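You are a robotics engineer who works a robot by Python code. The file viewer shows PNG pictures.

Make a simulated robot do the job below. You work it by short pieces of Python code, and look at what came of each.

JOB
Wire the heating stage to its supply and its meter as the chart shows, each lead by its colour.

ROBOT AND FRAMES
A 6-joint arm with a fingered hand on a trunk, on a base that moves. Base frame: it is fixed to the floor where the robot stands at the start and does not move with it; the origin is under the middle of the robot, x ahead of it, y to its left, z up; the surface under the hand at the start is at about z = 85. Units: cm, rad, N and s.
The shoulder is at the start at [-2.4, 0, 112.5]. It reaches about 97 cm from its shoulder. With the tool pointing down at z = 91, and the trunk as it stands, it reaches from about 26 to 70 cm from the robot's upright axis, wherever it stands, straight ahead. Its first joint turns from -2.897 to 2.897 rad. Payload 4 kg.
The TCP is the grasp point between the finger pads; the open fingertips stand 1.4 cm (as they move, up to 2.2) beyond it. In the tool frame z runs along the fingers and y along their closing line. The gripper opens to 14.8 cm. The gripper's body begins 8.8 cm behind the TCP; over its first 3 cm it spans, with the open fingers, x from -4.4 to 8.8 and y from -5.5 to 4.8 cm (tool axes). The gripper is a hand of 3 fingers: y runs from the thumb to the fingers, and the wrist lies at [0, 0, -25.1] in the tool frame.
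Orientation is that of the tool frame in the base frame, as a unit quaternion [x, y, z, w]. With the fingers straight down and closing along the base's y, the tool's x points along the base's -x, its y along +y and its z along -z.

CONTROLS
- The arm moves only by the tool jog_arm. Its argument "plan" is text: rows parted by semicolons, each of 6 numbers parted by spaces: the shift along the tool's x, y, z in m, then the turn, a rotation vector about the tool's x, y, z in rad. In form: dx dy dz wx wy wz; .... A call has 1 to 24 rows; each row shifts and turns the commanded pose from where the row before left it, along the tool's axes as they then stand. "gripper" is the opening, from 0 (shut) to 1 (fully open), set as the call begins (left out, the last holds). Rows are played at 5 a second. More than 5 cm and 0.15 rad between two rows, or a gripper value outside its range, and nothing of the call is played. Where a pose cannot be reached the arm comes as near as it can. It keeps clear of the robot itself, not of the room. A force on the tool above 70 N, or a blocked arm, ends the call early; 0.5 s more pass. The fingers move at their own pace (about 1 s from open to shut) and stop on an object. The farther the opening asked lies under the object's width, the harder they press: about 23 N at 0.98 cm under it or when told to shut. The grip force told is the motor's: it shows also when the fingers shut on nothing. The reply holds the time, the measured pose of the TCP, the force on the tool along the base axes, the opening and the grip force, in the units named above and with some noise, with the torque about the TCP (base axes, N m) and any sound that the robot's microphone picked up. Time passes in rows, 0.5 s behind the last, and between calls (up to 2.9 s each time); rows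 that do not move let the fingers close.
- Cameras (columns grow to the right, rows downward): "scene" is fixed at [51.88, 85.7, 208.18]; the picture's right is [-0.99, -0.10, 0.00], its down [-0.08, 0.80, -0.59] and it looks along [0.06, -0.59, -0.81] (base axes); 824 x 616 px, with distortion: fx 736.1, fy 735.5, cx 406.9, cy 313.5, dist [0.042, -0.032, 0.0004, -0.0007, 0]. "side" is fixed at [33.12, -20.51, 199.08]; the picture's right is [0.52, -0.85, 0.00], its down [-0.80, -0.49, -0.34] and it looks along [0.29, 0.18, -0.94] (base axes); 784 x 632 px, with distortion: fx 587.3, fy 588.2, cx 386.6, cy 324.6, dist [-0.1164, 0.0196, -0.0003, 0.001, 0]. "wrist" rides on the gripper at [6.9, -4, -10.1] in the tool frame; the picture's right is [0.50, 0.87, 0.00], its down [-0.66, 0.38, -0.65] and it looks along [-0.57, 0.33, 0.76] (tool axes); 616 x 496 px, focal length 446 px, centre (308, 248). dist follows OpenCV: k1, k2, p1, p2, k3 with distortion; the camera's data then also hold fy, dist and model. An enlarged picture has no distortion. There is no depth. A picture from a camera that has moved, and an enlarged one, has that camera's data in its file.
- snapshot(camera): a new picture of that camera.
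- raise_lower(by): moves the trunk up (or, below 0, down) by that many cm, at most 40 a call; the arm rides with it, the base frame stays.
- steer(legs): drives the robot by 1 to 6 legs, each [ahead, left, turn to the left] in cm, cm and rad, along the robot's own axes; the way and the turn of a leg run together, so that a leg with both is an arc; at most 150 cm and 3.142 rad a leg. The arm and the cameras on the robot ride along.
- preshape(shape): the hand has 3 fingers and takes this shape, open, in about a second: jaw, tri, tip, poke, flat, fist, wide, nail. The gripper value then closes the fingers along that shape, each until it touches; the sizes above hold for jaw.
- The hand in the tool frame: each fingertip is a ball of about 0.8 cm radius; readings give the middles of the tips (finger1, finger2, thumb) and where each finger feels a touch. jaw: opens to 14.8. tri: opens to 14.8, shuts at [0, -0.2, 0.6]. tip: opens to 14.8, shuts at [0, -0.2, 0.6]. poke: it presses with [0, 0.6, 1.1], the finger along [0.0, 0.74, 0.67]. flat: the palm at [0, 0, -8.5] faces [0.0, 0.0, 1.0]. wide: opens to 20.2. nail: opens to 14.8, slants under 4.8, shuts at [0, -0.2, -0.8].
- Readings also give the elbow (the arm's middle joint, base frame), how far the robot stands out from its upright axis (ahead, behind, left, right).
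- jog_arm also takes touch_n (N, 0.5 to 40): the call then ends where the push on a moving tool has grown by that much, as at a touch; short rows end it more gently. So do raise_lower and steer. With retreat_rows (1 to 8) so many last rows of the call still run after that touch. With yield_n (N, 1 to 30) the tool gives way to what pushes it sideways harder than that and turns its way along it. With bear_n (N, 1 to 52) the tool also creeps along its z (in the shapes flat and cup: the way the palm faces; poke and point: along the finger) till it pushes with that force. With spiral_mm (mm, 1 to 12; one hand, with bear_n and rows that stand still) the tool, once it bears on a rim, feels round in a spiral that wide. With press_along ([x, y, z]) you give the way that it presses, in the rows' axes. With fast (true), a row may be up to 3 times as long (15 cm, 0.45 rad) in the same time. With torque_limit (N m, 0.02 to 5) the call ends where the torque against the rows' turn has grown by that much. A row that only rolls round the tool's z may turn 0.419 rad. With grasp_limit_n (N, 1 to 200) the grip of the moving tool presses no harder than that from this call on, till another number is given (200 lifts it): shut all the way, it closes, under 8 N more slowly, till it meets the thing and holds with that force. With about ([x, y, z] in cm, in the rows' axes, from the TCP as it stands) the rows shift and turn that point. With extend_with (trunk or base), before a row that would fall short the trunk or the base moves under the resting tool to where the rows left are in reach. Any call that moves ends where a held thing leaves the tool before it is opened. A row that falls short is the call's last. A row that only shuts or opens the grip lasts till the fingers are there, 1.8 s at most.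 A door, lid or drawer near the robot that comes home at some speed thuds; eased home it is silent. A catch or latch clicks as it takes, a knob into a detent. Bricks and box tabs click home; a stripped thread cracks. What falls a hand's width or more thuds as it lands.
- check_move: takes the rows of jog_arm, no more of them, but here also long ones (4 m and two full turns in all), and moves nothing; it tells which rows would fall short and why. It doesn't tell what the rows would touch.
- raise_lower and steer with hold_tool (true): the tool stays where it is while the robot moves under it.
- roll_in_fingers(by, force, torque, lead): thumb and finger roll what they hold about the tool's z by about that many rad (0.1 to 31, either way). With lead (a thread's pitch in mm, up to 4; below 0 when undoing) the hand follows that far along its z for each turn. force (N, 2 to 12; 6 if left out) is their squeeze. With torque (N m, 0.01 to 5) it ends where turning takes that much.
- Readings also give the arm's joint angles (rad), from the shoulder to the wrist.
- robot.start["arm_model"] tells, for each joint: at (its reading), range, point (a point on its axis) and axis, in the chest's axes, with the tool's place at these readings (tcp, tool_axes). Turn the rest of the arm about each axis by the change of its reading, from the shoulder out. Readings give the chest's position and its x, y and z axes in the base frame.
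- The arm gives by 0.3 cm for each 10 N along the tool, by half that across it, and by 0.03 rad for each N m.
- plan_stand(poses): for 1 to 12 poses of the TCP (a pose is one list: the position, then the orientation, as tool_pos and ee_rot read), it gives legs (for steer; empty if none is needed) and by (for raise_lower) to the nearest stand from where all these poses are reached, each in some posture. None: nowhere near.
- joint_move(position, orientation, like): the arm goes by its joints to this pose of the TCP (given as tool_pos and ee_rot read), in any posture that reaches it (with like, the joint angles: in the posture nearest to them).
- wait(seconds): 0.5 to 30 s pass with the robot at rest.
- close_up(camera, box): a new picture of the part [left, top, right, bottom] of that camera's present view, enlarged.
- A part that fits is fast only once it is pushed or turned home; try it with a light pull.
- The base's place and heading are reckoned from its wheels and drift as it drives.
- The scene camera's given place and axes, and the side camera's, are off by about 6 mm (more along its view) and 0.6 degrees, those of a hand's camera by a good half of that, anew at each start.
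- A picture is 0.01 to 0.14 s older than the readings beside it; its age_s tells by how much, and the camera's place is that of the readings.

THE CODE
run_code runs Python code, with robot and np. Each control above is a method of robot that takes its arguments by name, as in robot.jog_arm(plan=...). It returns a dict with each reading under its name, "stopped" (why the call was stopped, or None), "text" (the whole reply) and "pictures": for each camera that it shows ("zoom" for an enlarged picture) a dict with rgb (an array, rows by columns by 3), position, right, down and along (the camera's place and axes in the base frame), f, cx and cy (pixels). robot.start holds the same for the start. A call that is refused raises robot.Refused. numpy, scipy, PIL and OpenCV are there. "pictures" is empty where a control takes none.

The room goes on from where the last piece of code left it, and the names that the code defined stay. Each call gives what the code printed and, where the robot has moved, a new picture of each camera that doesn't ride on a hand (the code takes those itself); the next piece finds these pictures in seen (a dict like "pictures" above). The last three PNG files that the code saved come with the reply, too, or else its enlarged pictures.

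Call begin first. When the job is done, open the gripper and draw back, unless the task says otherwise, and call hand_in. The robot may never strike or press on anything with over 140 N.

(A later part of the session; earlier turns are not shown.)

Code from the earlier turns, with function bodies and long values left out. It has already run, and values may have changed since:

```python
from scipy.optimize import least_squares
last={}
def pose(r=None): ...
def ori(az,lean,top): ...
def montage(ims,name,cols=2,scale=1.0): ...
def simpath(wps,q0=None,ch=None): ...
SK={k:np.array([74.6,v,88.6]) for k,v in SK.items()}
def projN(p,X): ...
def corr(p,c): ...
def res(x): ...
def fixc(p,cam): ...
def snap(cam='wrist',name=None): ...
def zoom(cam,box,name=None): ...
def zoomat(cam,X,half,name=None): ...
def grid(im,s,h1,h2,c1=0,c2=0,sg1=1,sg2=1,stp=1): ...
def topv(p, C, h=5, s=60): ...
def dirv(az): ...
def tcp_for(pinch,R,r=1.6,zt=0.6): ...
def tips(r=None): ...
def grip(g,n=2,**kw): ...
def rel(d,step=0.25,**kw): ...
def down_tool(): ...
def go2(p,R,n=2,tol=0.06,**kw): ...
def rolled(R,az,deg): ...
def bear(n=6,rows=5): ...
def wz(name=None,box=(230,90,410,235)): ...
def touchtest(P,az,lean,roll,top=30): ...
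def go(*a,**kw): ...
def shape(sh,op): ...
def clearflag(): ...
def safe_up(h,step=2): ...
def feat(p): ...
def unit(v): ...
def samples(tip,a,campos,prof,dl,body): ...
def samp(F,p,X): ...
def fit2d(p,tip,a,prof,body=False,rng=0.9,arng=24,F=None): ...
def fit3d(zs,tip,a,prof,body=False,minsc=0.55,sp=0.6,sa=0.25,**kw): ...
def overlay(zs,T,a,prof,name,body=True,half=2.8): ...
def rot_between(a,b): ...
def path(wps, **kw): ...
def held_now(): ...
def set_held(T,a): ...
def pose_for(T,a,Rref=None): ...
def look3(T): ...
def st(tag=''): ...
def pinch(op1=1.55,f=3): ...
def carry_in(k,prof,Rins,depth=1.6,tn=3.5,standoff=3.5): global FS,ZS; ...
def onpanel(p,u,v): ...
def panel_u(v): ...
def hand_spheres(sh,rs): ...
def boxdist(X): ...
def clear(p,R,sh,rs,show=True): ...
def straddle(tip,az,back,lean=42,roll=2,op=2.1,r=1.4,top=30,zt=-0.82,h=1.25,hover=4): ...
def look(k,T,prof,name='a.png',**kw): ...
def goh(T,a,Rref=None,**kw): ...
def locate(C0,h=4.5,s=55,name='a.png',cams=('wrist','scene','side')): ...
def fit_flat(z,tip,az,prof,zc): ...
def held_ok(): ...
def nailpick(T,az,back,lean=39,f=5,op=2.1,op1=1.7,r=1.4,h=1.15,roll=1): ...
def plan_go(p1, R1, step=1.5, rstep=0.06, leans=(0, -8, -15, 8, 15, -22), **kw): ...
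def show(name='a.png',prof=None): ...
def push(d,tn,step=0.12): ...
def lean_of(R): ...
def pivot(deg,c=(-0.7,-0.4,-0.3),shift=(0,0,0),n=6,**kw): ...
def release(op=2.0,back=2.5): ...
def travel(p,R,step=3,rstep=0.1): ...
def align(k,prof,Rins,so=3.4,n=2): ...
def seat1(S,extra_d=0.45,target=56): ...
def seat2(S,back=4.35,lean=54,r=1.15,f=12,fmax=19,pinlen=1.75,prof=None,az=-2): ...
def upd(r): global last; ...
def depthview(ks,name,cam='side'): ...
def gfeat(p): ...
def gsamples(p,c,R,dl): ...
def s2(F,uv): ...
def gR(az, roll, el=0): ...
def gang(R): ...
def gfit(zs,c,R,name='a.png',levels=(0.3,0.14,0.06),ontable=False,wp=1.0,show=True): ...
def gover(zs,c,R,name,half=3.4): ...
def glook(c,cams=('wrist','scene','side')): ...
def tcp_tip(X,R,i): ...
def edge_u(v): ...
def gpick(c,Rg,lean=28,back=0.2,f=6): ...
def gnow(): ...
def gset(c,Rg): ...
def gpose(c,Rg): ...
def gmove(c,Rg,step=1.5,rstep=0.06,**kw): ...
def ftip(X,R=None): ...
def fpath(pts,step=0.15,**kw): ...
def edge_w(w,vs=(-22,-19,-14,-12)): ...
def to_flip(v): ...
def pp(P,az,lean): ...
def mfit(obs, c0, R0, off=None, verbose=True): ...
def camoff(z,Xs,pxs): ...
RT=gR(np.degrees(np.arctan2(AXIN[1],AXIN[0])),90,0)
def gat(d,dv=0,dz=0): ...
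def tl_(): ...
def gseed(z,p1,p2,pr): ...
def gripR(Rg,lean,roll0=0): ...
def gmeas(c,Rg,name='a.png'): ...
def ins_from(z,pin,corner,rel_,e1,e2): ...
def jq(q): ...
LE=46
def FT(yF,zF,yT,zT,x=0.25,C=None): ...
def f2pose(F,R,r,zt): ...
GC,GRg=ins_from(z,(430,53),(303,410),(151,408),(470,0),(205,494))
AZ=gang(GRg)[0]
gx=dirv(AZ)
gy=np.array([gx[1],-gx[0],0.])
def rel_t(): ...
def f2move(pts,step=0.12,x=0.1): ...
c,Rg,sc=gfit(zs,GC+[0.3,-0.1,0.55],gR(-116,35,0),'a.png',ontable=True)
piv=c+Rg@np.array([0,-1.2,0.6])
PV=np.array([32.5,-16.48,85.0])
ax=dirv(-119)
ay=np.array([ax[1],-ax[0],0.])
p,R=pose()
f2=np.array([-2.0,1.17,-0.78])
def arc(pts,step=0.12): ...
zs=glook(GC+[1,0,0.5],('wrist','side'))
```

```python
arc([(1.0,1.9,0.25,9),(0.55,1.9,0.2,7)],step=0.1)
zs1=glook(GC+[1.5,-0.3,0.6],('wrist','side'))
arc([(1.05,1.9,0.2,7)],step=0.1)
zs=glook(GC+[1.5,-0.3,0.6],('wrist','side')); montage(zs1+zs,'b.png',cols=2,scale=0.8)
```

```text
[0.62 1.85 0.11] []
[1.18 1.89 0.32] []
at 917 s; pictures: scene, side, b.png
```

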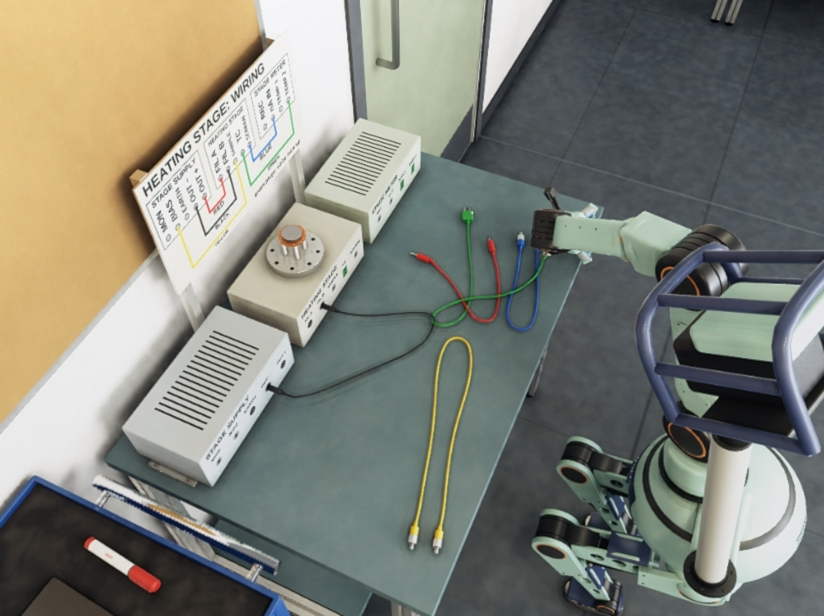

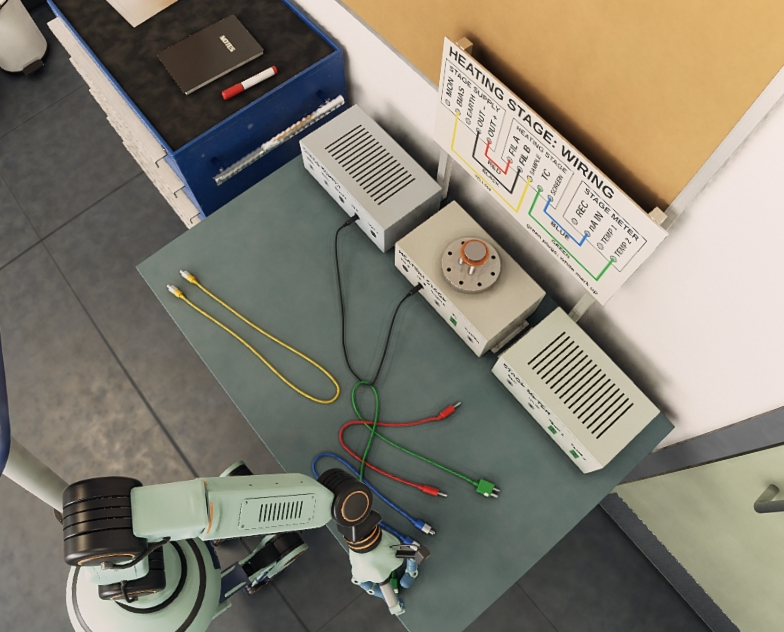

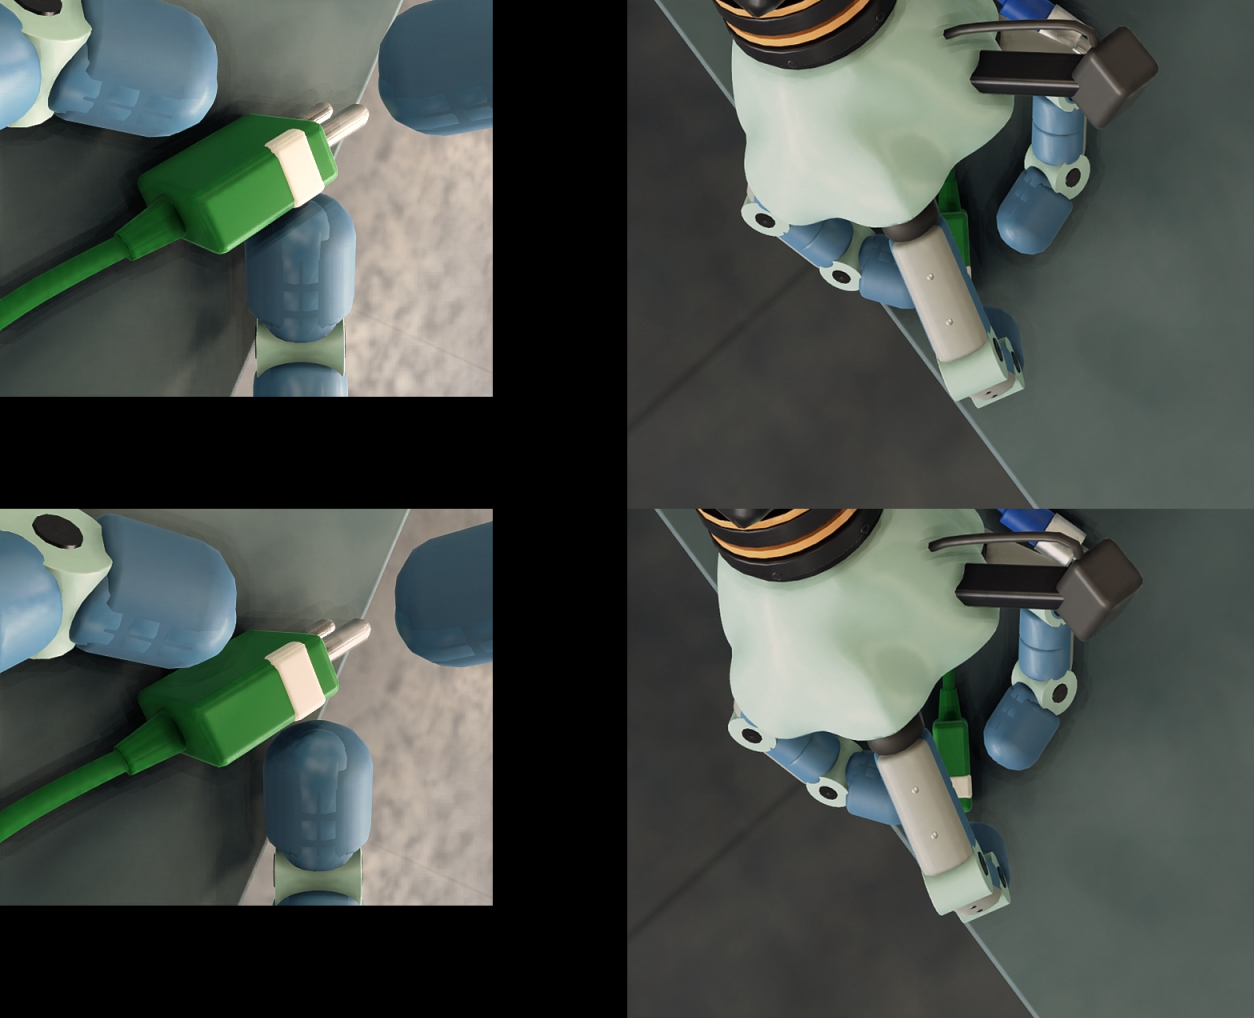

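```python
p,R=pose(); path([(p+[0,0,3],R,0.4,0.04),(np.array([35,-20,96.]),ori(-115,55,30),1.2,0.05)])
shape('tip',7)
LE2=68
GC=np.array([33.05,-16.8,86.2]); GRg=gR(-122,90)
RG=ori(-122,LE2,30)
go(tcp_for(GC+[0,0,6],RG,1.3,0.6),RG,1.2,0.05)
zs=glook(GC); c,Rg,sc=gfit(zs,GC,GRg,'a.png',ontable=True); w=snap('wrist','c.png')
```

```text
grip 6.98 0.0 [[3.67, 2.14, 0.6], [-3.69, 2.21, 0.67], [-0.05, -4.32, 0.58]] F [0.03 0.01 0.  ] []
go err 0.29 cm 0.005 rad p [ 33.41 -16.74  93.09] q [ 0.32  0.19  0.    1.77  2.08 -1.49  0.12] F [ 0.   -0.32  0.7 ] []
gfit c [ 33.22 -17.04  86.16] az -123.3 roll 91.6 el 6.1 scores [0.43 0.08 0.   0.   0.   0.22]
at 925 s; pictures: scene, side, a.png, c.png
```

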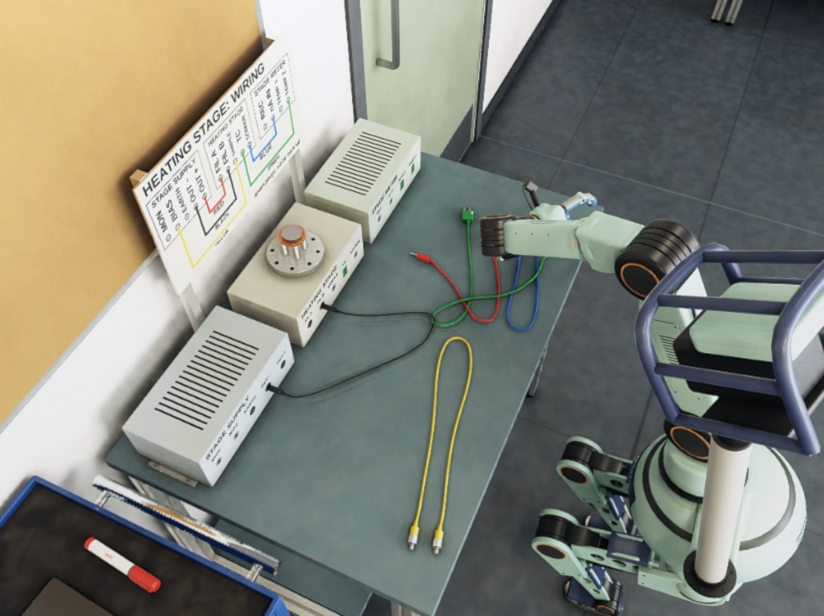

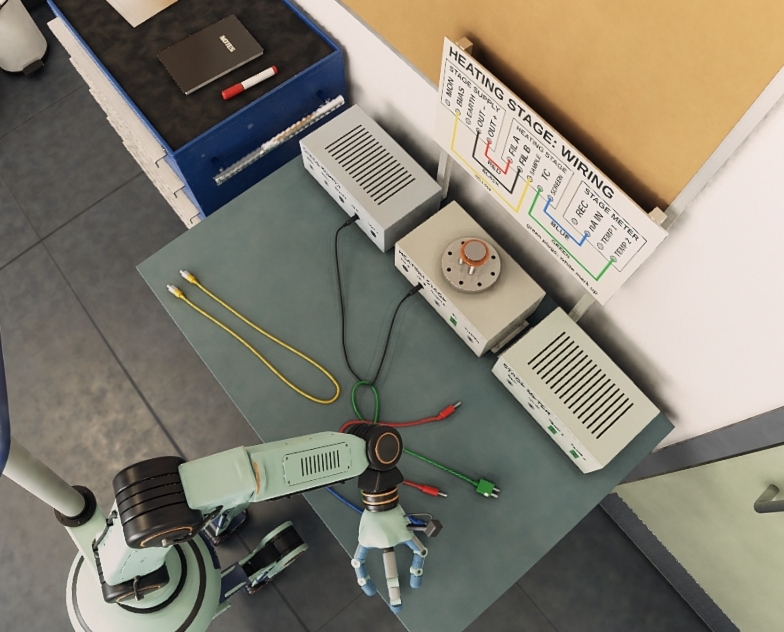

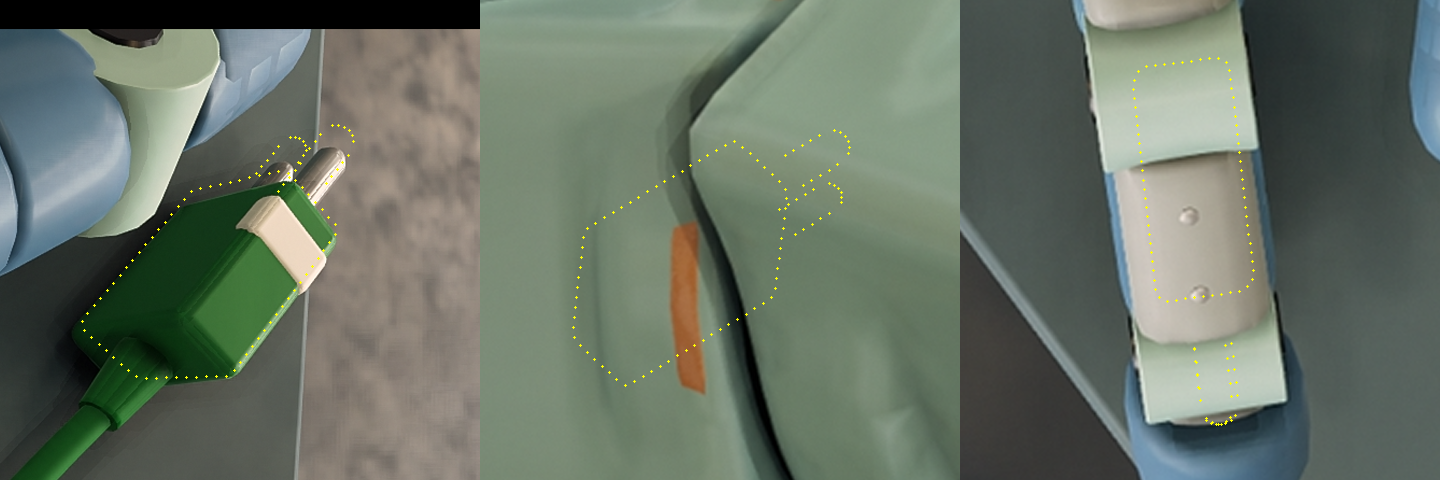

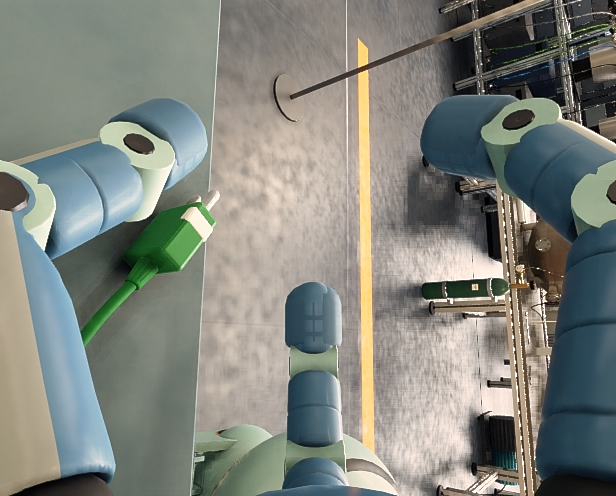

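```python
z=zoomat('wrist',GC,3.0,'a.png')
```

```text
at 925 s; pictures: a.png
```

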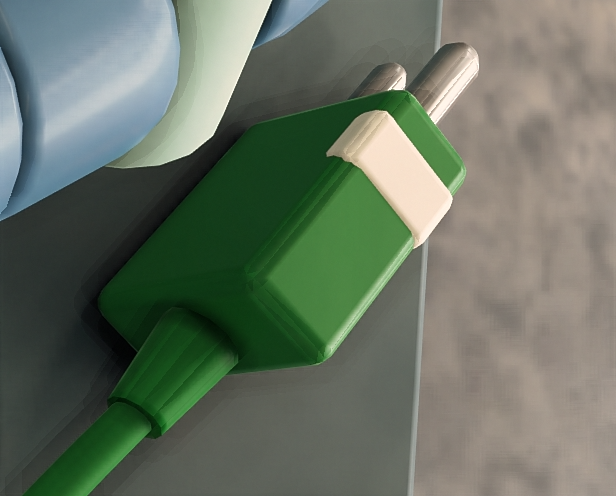

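```python
GP={'rtl':(-1.31,1.16,-0.56),'rtr':(-1.31,1.16,0.56),'ftl':(1.31,1.16,-0.56),'ftr':(1.31,1.16,0.56),'rbl':(-1.31,-1.16,-0.56),'rbr':(-1.31,-1.16,0.56),'fbl':(1.31,-1.16,-0.56),'up':(2.72,0.55,0),'lo':(2.72,-0.55,0),'rel':(-2.38,0,0)}
def upfit(z,pts,c0,az0):
    def f(x):
        R=gR(x[2],90); c=np.array([x[0],x[1],86.2]); return np.concatenate([(projN(z,(c+R@np.array(GP[k]))[None])[0]-px)*np.linalg.norm(c-z['position'])/z['f'] for k,px in pts.items()])
    s=least_squares(f,[c0[0],c0[1],az0]); print(np.round(s.x,2),np.round(s.fun,2)); return np.array([s.x[0],s.x[1],86.2]),gR(s.x[2],90)
pts=dict(rtl=(253,283),rtr=(324,359),ftl=(405,94),ftr=(464,172),rbl=(101,303),fbl=(252,127),up=(464,54),lo=(394,72))
mfit([(z,GP[k],v,1) for k,v in pts.items()],GC,GRg)
GC,GRg=upfit(z,pts,GC,-122); AZ=gang(GRg)[0]
RG=ori(AZ,LE2,30); P=GC+GRg@np.array([-0.6,0.7,0]); pg=tcp_for(P,RG,1.3,0.6)
clear(pg,RG,'tip',[2.0,2.0,2.0])
def pp(P,az,lean): 
    R=ori(az,lean,30); return (tcp_for(np.array(P,float),R,1.3,0.6),R)
S=SK['TC']
wpsC=[pp([35,-14,92],-112,68),pp([46,-3,95],-65,68),pp([57,8,94],-25,70),pp([64,13.5,91.5],0,70),pp([69.5,13.5,89.6],0,68),pp([72.6,13.5,89.6],0,68)]
ok,qs=simpath([(pg,RG)]+wpsC); print(ok,np.round(qs[::8],2),np.round(qs[-1],2),np.round(np.abs(np.diff(qs,axis=0)).max(0),2))
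```

```text
c [ 33.04 -16.96  85.89] az,roll,el [-126.1   89.     0.2] res [-0.03 -0.04  0.04  0.06 -0.04 -0.03  0.03  0.03  0.01 -0.02  0.03 -0.02 -0.03  0.02 -0.01  0.  ]
[  33.27  -16.87 -126.32] [-0.06 -0.04  0.04  0.08 -0.03 -0.07  0.06  0.02 -0.03  0.02  0.02 -0.01  0.01 -0.01  0.02 -0.  ]
clear box 21.56 body table 0.45 f20
True [[ 0.32  0.19  0.    1.78  2.08 -1.49  0.12]
 [ 0.27  0.24  0.    1.81  2.09 -1.48  0.21]
 [ 0.18  0.09  0.    1.92  1.98 -1.4   0.14]
 [ 0.08  0.01  0.    2.01  1.88 -1.3   0.12]
 [-0.   -0.06  0.    2.08  1.76 -1.19  0.09]
 [-0.05 -0.13  0.    2.13  1.65 -1.04  0.06]
 [-0.08 -0.14  0.    2.17  1.47 -0.89  0.09]
 [-0.07 -0.14  0.    2.19  1.24 -0.72  0.18]
 [-0.03 -0.11  0.    2.17  0.89 -0.54  0.39]
 [ 0.05 -0.03  0.    2.12  0.25 -0.42  0.87]
 [ 0.08  0.13  0.    1.94 -0.22 -0.38  1.24]] [ 0.07  0.25  0.    1.74 -0.24 -0.3   1.27] [0.01 0.03 0.   0.04 0.09 0.02 0.07]
at 925 s; pictures: none, as the robot has not moved
```

```python
GC=np.array([33.15,-16.92,86.08]); GRg=gR(-126,90); RG=ori(-126,LE2,30)
P=GC+GRg@np.array([-0.6,0.65,0]); pg=tcp_for(P,RG,1.3,0.6)
grip(2.9/14.8,2,grasp_limit_n=200)
go(pg+[0,0,2.4],RG,0.8,0.03)
def relp(): return [np.round(GRg.T@(x-GC),2) for x in tips()]
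print(relp())
go(pg,RG,0.25,0.03,touch_n=2.5); print(relp(),tl_())
z=zoomat('wrist',GC,3.0,'a.png')
```

```text
grip 2.75 0.0 [[1.9, 1.13, 0.59], [-1.88, 1.04, 0.64], [0.01, -2.14, 0.52]] F [ 0.21  0.07 -0.28] []
go err 0.11 cm 0.006 rad p [ 33.75 -16.23  89.88] q [ 0.31  0.28  0.    1.73  2.13 -1.53  0.2 ] F [ 0.25  0.51 -0.6 ] []
[array([ 0.47,  5.63, -0.04]), array([-0.79,  2.55,  1.75]), array([-0.73,  2.52, -2.09])]
STOP stopped in row 10: the force on the tool changed by as much as was asked; the commanded pose now lies on the row's line, as far along as the tool got
go err 0.46 cm 0.007 rad p [ 33.53 -15.97  87.93] q [ 0.31  0.3   0.    1.76  2.13 -1.51  0.23] F [ 0.32 -0.95  0.9 ] ["stopped in row 10: the force on the tool changed by as much as was asked; the commanded pose now lies on the row's line, as far along as the tool got"]
[array([0.39, 3.67, 0.28]), array([-0.88,  0.61,  2.1 ]), array([-0.82,  0.55, -1.74])] []
at 931 s; pictures: scene, side, a.png
```

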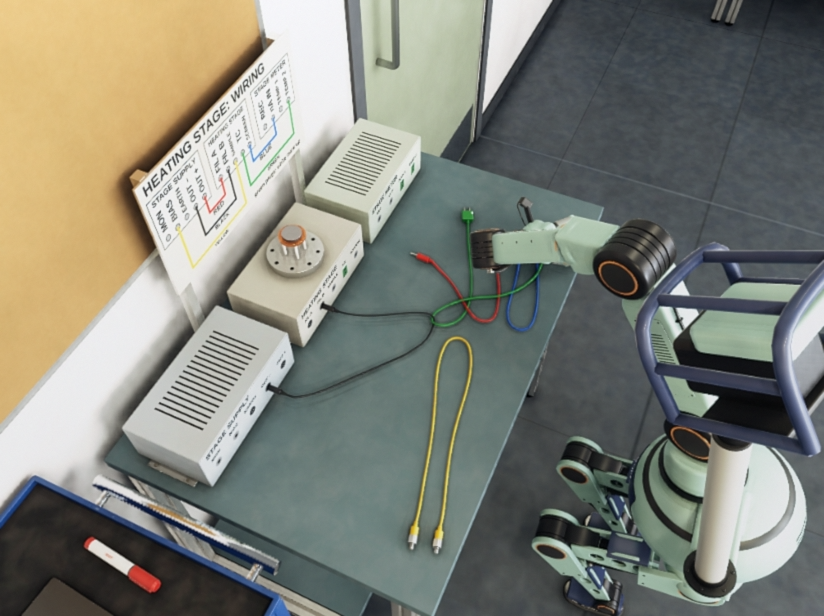

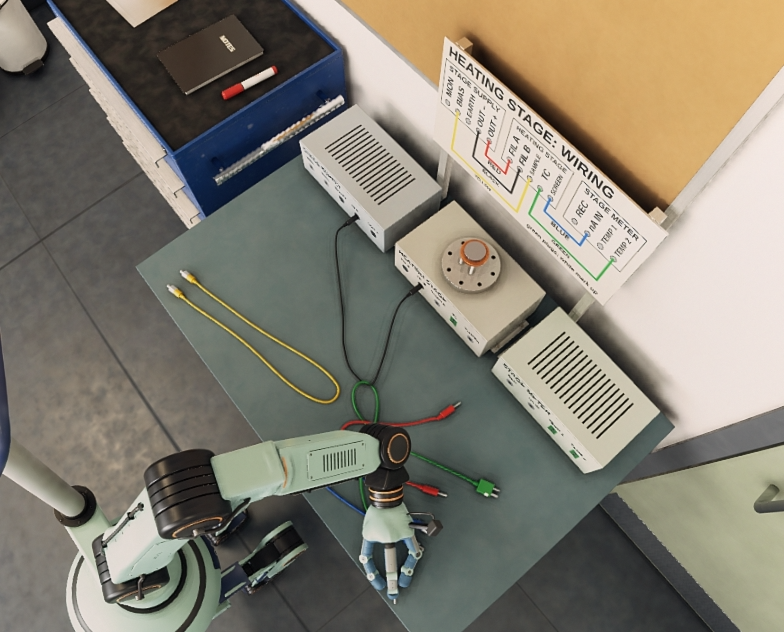

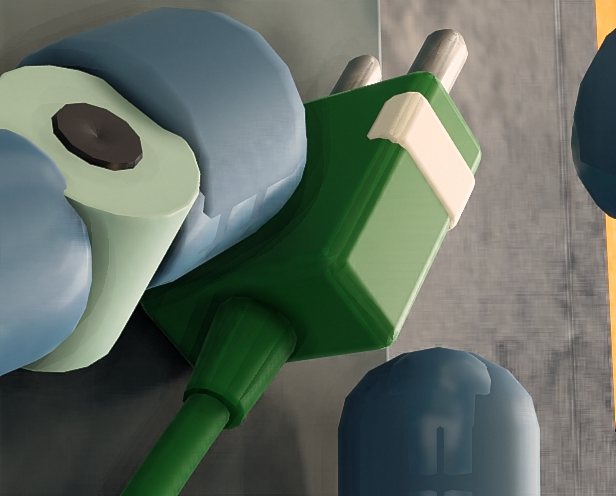

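```python
pts=dict(rtl=(337,262),rtr=(391,346),ftl=(426,75),ftr=(480,153),rbl=(143,303),up=(448,40),lo=(366,64),rel=(212,412))
c,Rg=mfit([(z,GP[k],v,1) for k,v in pts.items()],GC,GRg); upfit(z,pts,GC,-126)
print([np.round(Rg.T@(x-c),2) for x in tips()])
go(pg,RG,0.1,0.03,touch_n=3); print(relp(),tl_(),last['force'])
print([np.round(Rg.T@(x-c),2) for x in tips()])
```

```text
c [ 33.1  -17.13  86.14] az,roll,el [-125.8   89.4   -0.2] res [-0.07  0.01  0.03  0.03 -0.   -0.04  0.01  0.04 -0.02 -0.04 -0.01  0.01  0.    0.    0.06 -0.  ]
[  33.17  -17.11 -126.01] [-0.09  0.    0.04  0.04  0.   -0.06  0.02  0.03 -0.03 -0.03  0.01 -0.    0.02  0.    0.05  0.01]
[array([0.18, 3.62, 0.33]), array([-1.09,  0.58,  2.18]), array([-1.02,  0.47, -1.66])]
go err 0.12 cm 0.004 rad p [ 33.64 -16.13  87.46] q [ 0.31  0.31  0.    1.76  2.13 -1.5   0.24] F [0.  0.  1.5] []
[array([0.44, 3.21, 0.09]), array([-0.8 ,  0.14,  1.91]), array([-0.75,  0.09, -1.94])] [] [0.0, 0.0, 1.5]
[array([0.23, 3.16, 0.14]), array([-1.01,  0.1 ,  1.99]), array([-0.95,  0.01, -1.85])]
at 932 s; pictures: scene, side
```

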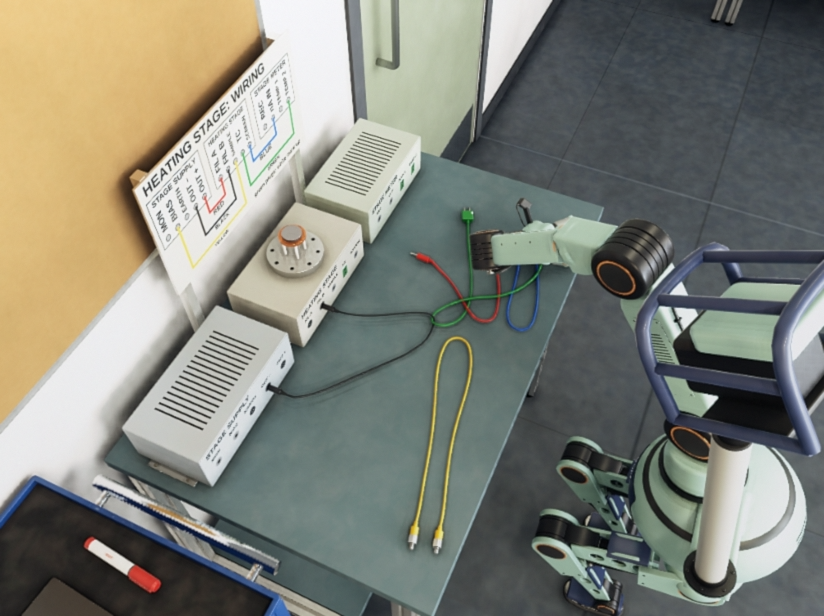

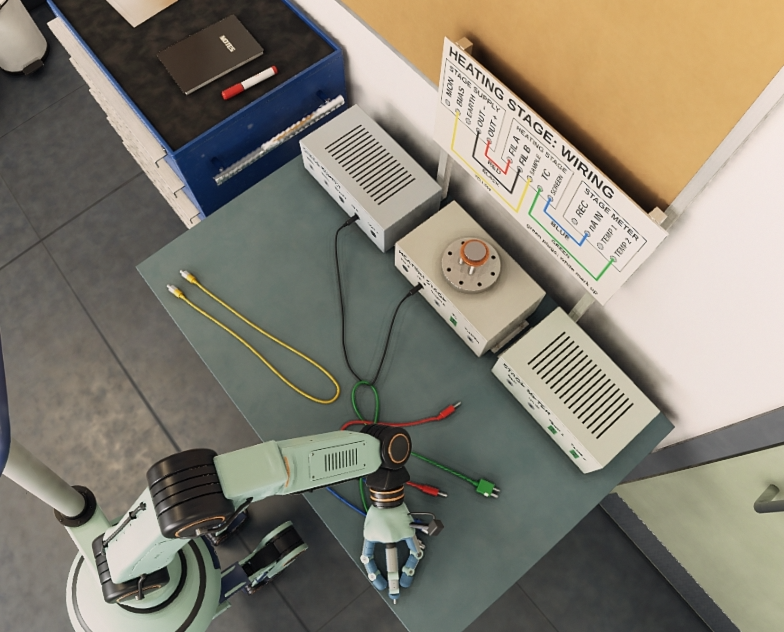

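```python
GC,GRg=c,gR(-126,90)
p,R=pose(); go(p+dirv(-126)*0.3+[0,0,0.15],R,0.1,0.03)
grip(2.0/14.8,2); grip(1.2/14.8,2); print(relp())
grip(0.6/14.8,2); print(relp()); gset(GC,GRg)
z=zoomat('wrist',GC,3.0,'a.png')
```

```text
go err 0.17 cm 0.000 rad p [ 33.54 -16.43  87.75] q [ 0.31  0.31  0.    1.76  2.12 -1.5   0.24] F [ 0.06  0.13 -0.5 ] []
grip 2.01 2.7 [[0.95, 0.57, 0.28], [-1.13, 0.6, 0.43], [-0.11, -1.64, 0.59]] F [-0.17 -0.14  0.03] ['touch: [-, [-0.71, 0.06, 0.38], [-0.27, -1.1, 0.42]]']
grip 1.63 8.7 [[0.62, 0.3, 0.24], [-0.87, 0.6, 0.38], [-0.03, -1.4, 0.49]] F [0.22 0.04 0.26] ['touch: [[0.08, 0.1, 0.45], [-0.66, 0.21, 0.4], [-0.21, -1.0, 0.36]]']
[array([-0.36,  2.15,  0.01]), array([-0.66,  1.04,  1.01]), array([-0.66,  0.74, -1.14])]
grip 1.67 15.8 [[0.62, 0.3, 0.24], [-0.87, 0.6, 0.38], [-0.04, -1.47, 0.36]] F [-0.27 -0.27  0.18] ['touch: [[0.08, 0.12, 0.5], [-0.72, 0.13, 0.43], [-0.18, -0.85, 0.42]]']
[array([-0.37,  2.17,  0.02]), array([-0.66,  1.06,  1.02]), array([-0.8 ,  0.77, -1.18])]
at 937 s; pictures: scene, side, a.png
```

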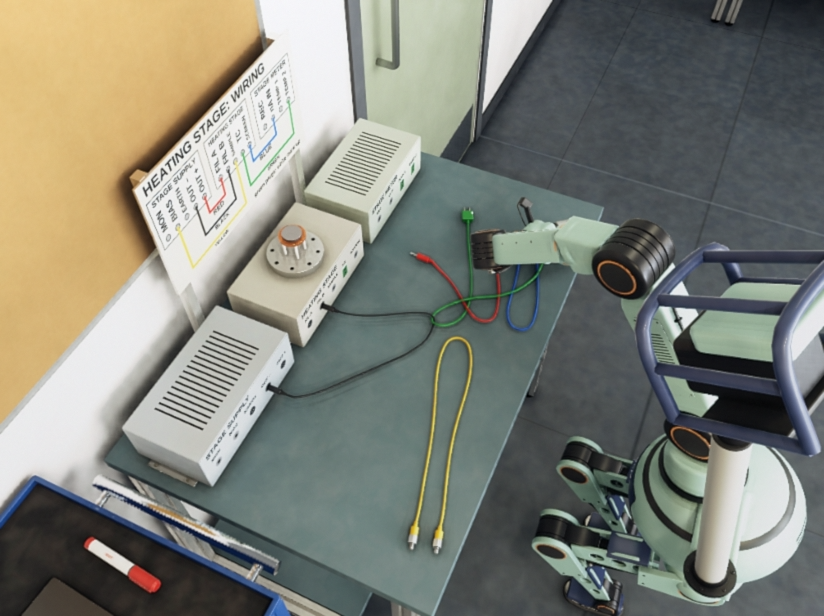

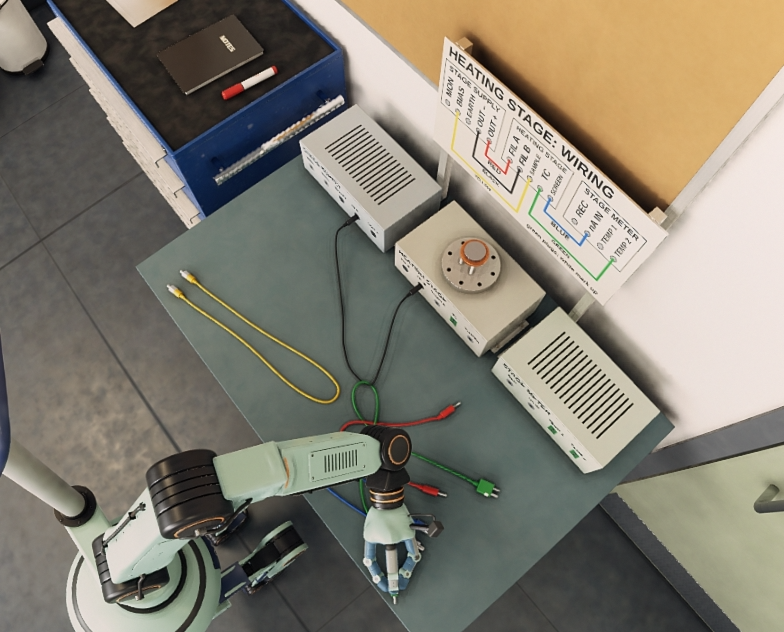

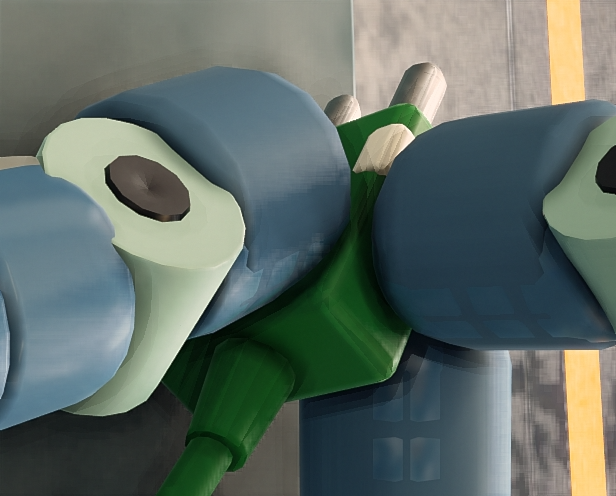

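```python
p,R=pose(); go(p+[0,0,1.5],R,0.4,0.03)
print(last['opening'],last['finger_force'],last['fingertips'],tl_())
z=zoomat('wrist',gnow()[0],3.0,'a.png')
upd(robot.wait(seconds=1.5)); print(last['opening'],last['finger_force'],last['fingertips'],tl_())
z2=zoomat('wrist',gnow()[0],3.0,'b.png')
```

```text
go err 0.23 cm 0.003 rad p [ 33.58 -16.62  89.18] q [ 0.32  0.29  0.    1.74  2.12 -1.52  0.2 ] F [ 0.16  0.16 -0.6 ] ['touch: [[0.13, 0.08, 0.35], [-0.72, 0.23, 0.46], [-0.22, -1.0, 0.41]]']
1.68 15.9 [[0.62, 0.3, 0.24], [-0.87, 0.6, 0.38], [-0.04, -1.47, 0.36]] ['touch: [[0.13, 0.08, 0.35], [-0.72, 0.23, 0.46], [-0.22, -1.0, 0.41]]']
1.73 15.8 [[0.62, 0.3, 0.24], [-0.85, 0.54, 0.24], [-0.04, -1.47, 0.36]] ['touch: [[0.12, 0.12, 0.41], [-0.78, 0.13, 0.45], [-0.33, -1.05, 0.46]]']
at 939 s; pictures: scene, side, a.png, b.png
```

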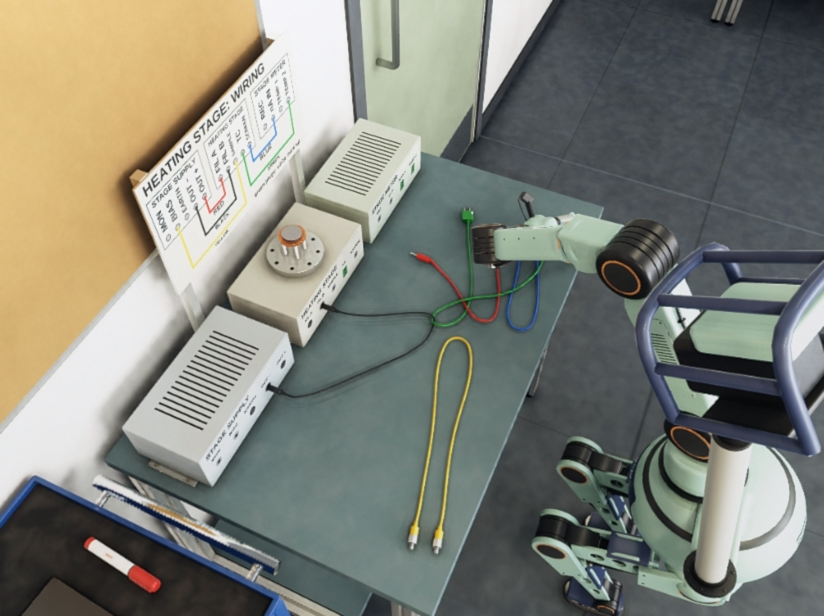

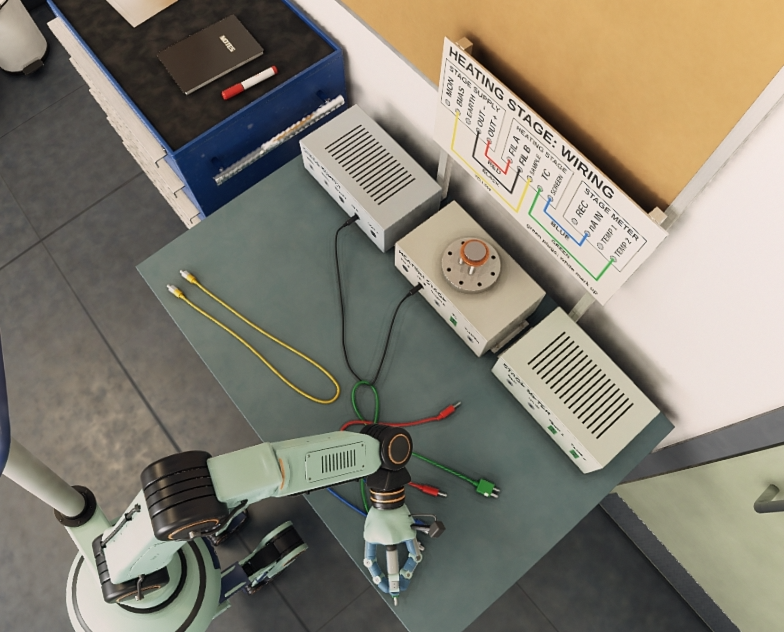

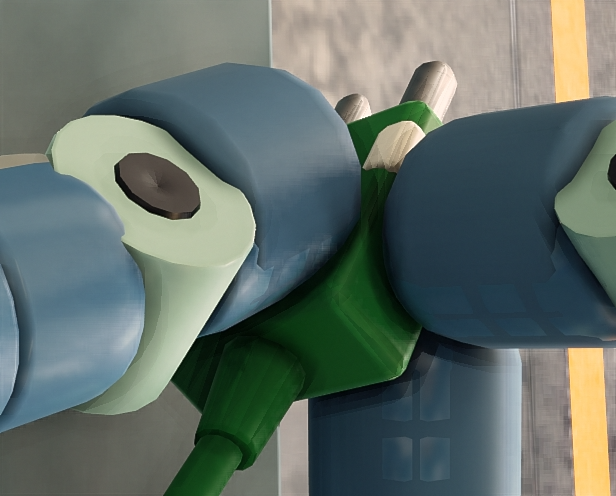

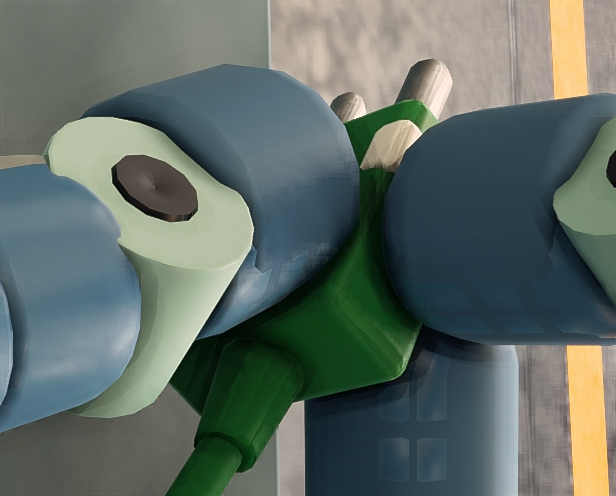

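```python
wpsC=[pp([35,-14,92.5],-112,68),pp([46,-3,95],-65,68),pp([57,8,94],-25,69),pp([64,13.5,91.5],0,69),pp([69.3,13.5,89.6],0,68)]
path([(p,R,2.5,0.1) for p,R in wpsC[:3]])
path([(p,R,1.5,0.07) for p,R in wpsC[3:]])
print(last['opening'],last['finger_force'],last['fingertips'],last['joint angles'])
c,Rg=gnow(); print(c,np.round(gang(Rg),1))
C=S-[2.6,0,0]
zs=[zoomat('wrist',C,3.6,'a.png'),zoomat('scene',C,3.4,'b.png'),zoomat('side',C,3.4,'c.png')]
```

```text
1.69 16.1 [[0.64, 0.25, 0.31], [-0.85, 0.54, 0.24], [-0.04, -1.47, 0.36]] [0.082, 0.178, 0.0, 1.859, -0.248, -0.335, 1.271]
[69.8  13.43 89.14] [ 0.  89.9 -0.1]
at 947 s; pictures: scene, side, a.png, b.png, c.png
```

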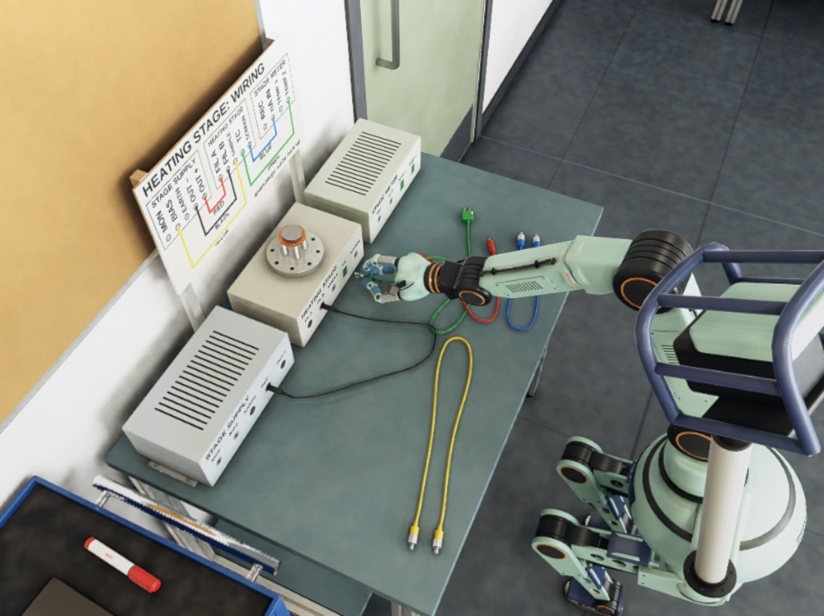

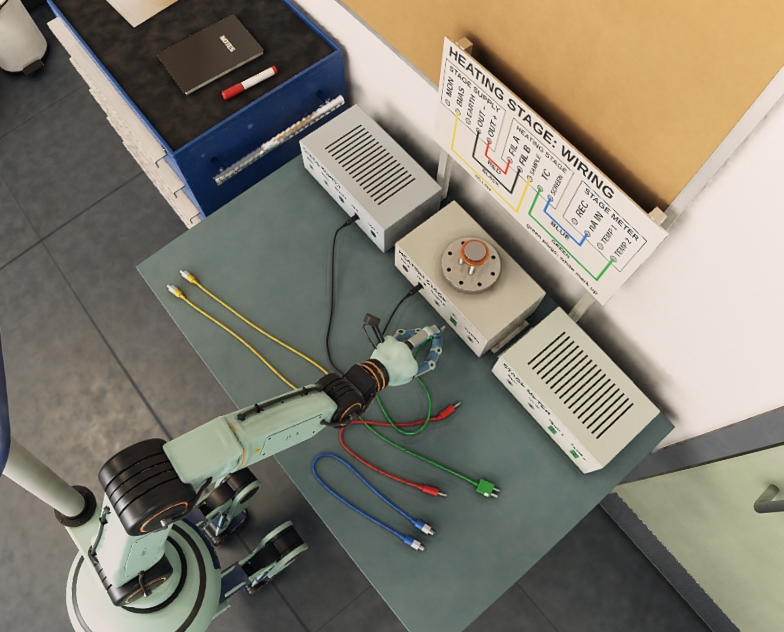

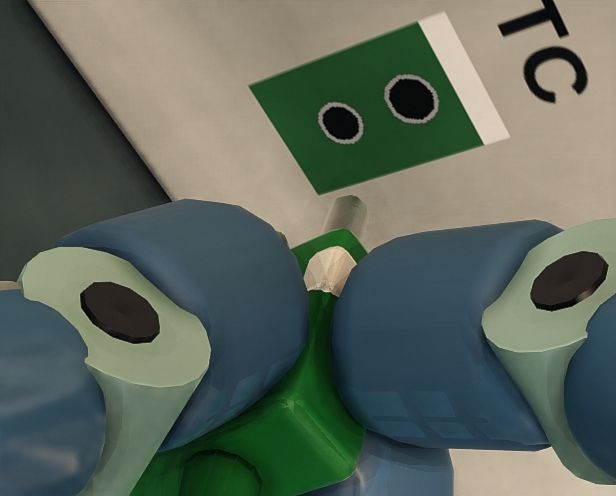

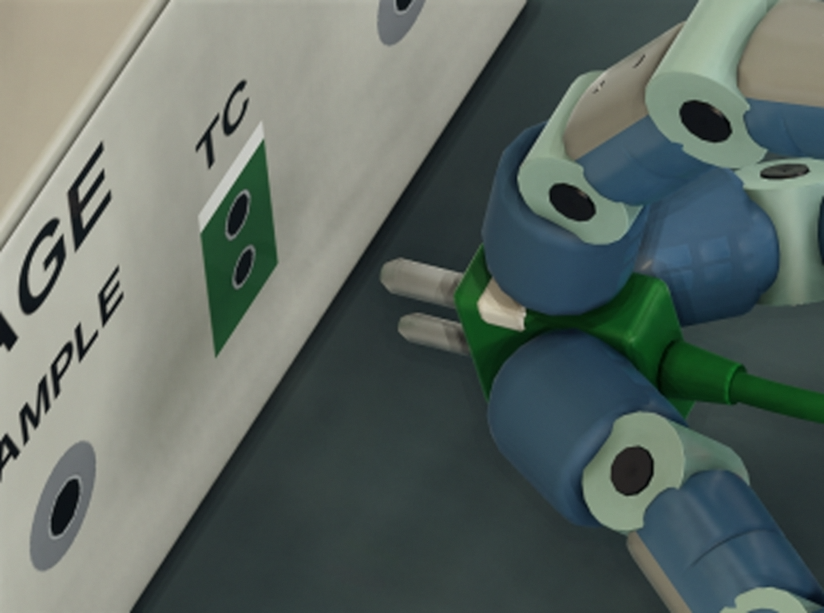

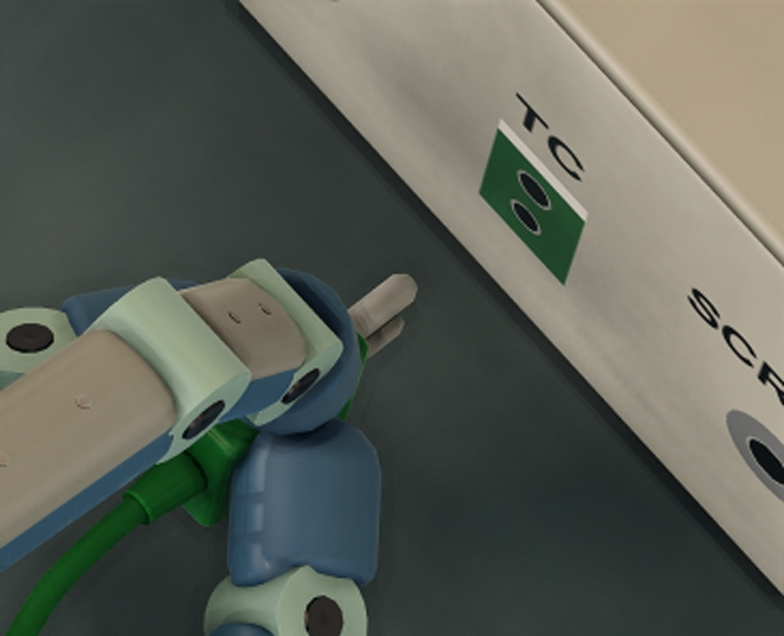

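```python
W,Sc,Sd=zs
H=[S+[0,0,0.55],S-[0,0,0.55]]
oW=camoff(W,H,[(411,99),(341,123)]); oSc=camoff(Sc,H,[(238,214),(244,267)]); oSd=camoff(Sd,H,[(534,190),(526,217)])
print(oW,oSc,oSd)
TIPU=(2.8,0.55,0); TIPL=(2.8,-0.55,0)
obs=[(W,GP['up'],(351,205),1),(W,GP['ftl'],(346,231),1),(W,GP['rtl'],(294,404),1),(W,GP['rtr'],(350,477),1),
(Sc,TIPU,(383,272),1),(Sc,TIPL,(399,326),1),(Sc,GP['ftl'],(457,298),1),(Sc,GP['rtl'],(648,352),0.7),(Sc,GP['rtr'],(663,281),1),(Sc,GP['rel'],(737,383),1),
(Sd,TIPU,(411,283),1),(Sd,TIPL,(401,320),0.5),(Sd,GP['rel'],(138,509),1),(Sd,GP['rbr'],(210,525),1)]
c1,R1=mfit(obs,c,Rg,{id(W):oW,id(Sc):oSc,id(Sd):oSd})
print([np.round(R1.T@(x-c1),2) for x in tips()])
```

```text
[0.07 0.05 0.02] [0.04 0.01 0.01] [0.03 0.03 0.02]
c [69.56 13.55 89.28] az,roll,el [ 0.9 91.6 -7.5] res [-0.    0.02 -0.02 -0.03 -0.06 -0.01  0.01  0.04  0.   -0.   -0.   -0.02 -0.02 -0.   -0.15 -0.1   0.06 -0.02 -0.    0.02  0.   -0.03 -0.02 -0.04
 -0.01  0.02 -0.03  0.05]
[array([-0.33,  1.98,  0.14]), array([-0.69,  0.86,  1.1 ]), array([-0.62,  0.6 , -1.05])]
at 947 s; pictures: none, as the robot has not moved
```

```python
gset(c1,R1)
p,R=gpose(gat(-0.55),RT); go(p,R,0.5,0.04)
c,Rg=gnow(); print(np.round(c+Rg[:,0]*2.8-S,2), np.round(gang(Rg),1),last['finger_force'])
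C=S-[1.8,0,0]
zs=[zoomat('wrist',C,3.0,'a.png'),zoomat('scene',C,3.0,'b.png'),zoomat('side',C,3.0,'c.png')]
```

```text
go err 0.25 cm 0.004 rad p [70.43 13.49 90.11] q [ 0.07  0.24  0.    1.87 -0.1  -0.54  1.16] F [ 0.44 -0.38 -0.7 ] ['touch: [[0.05, 0.05, 0.46], [-0.62, 0.15, 0.3], [-0.21, -0.92, 0.44]]']
[-0.62  0.18 -0.19] [-0.5 90.1 -0.1] 16.2
at 948 s; pictures: scene, side, a.png, b.png, c.png
```

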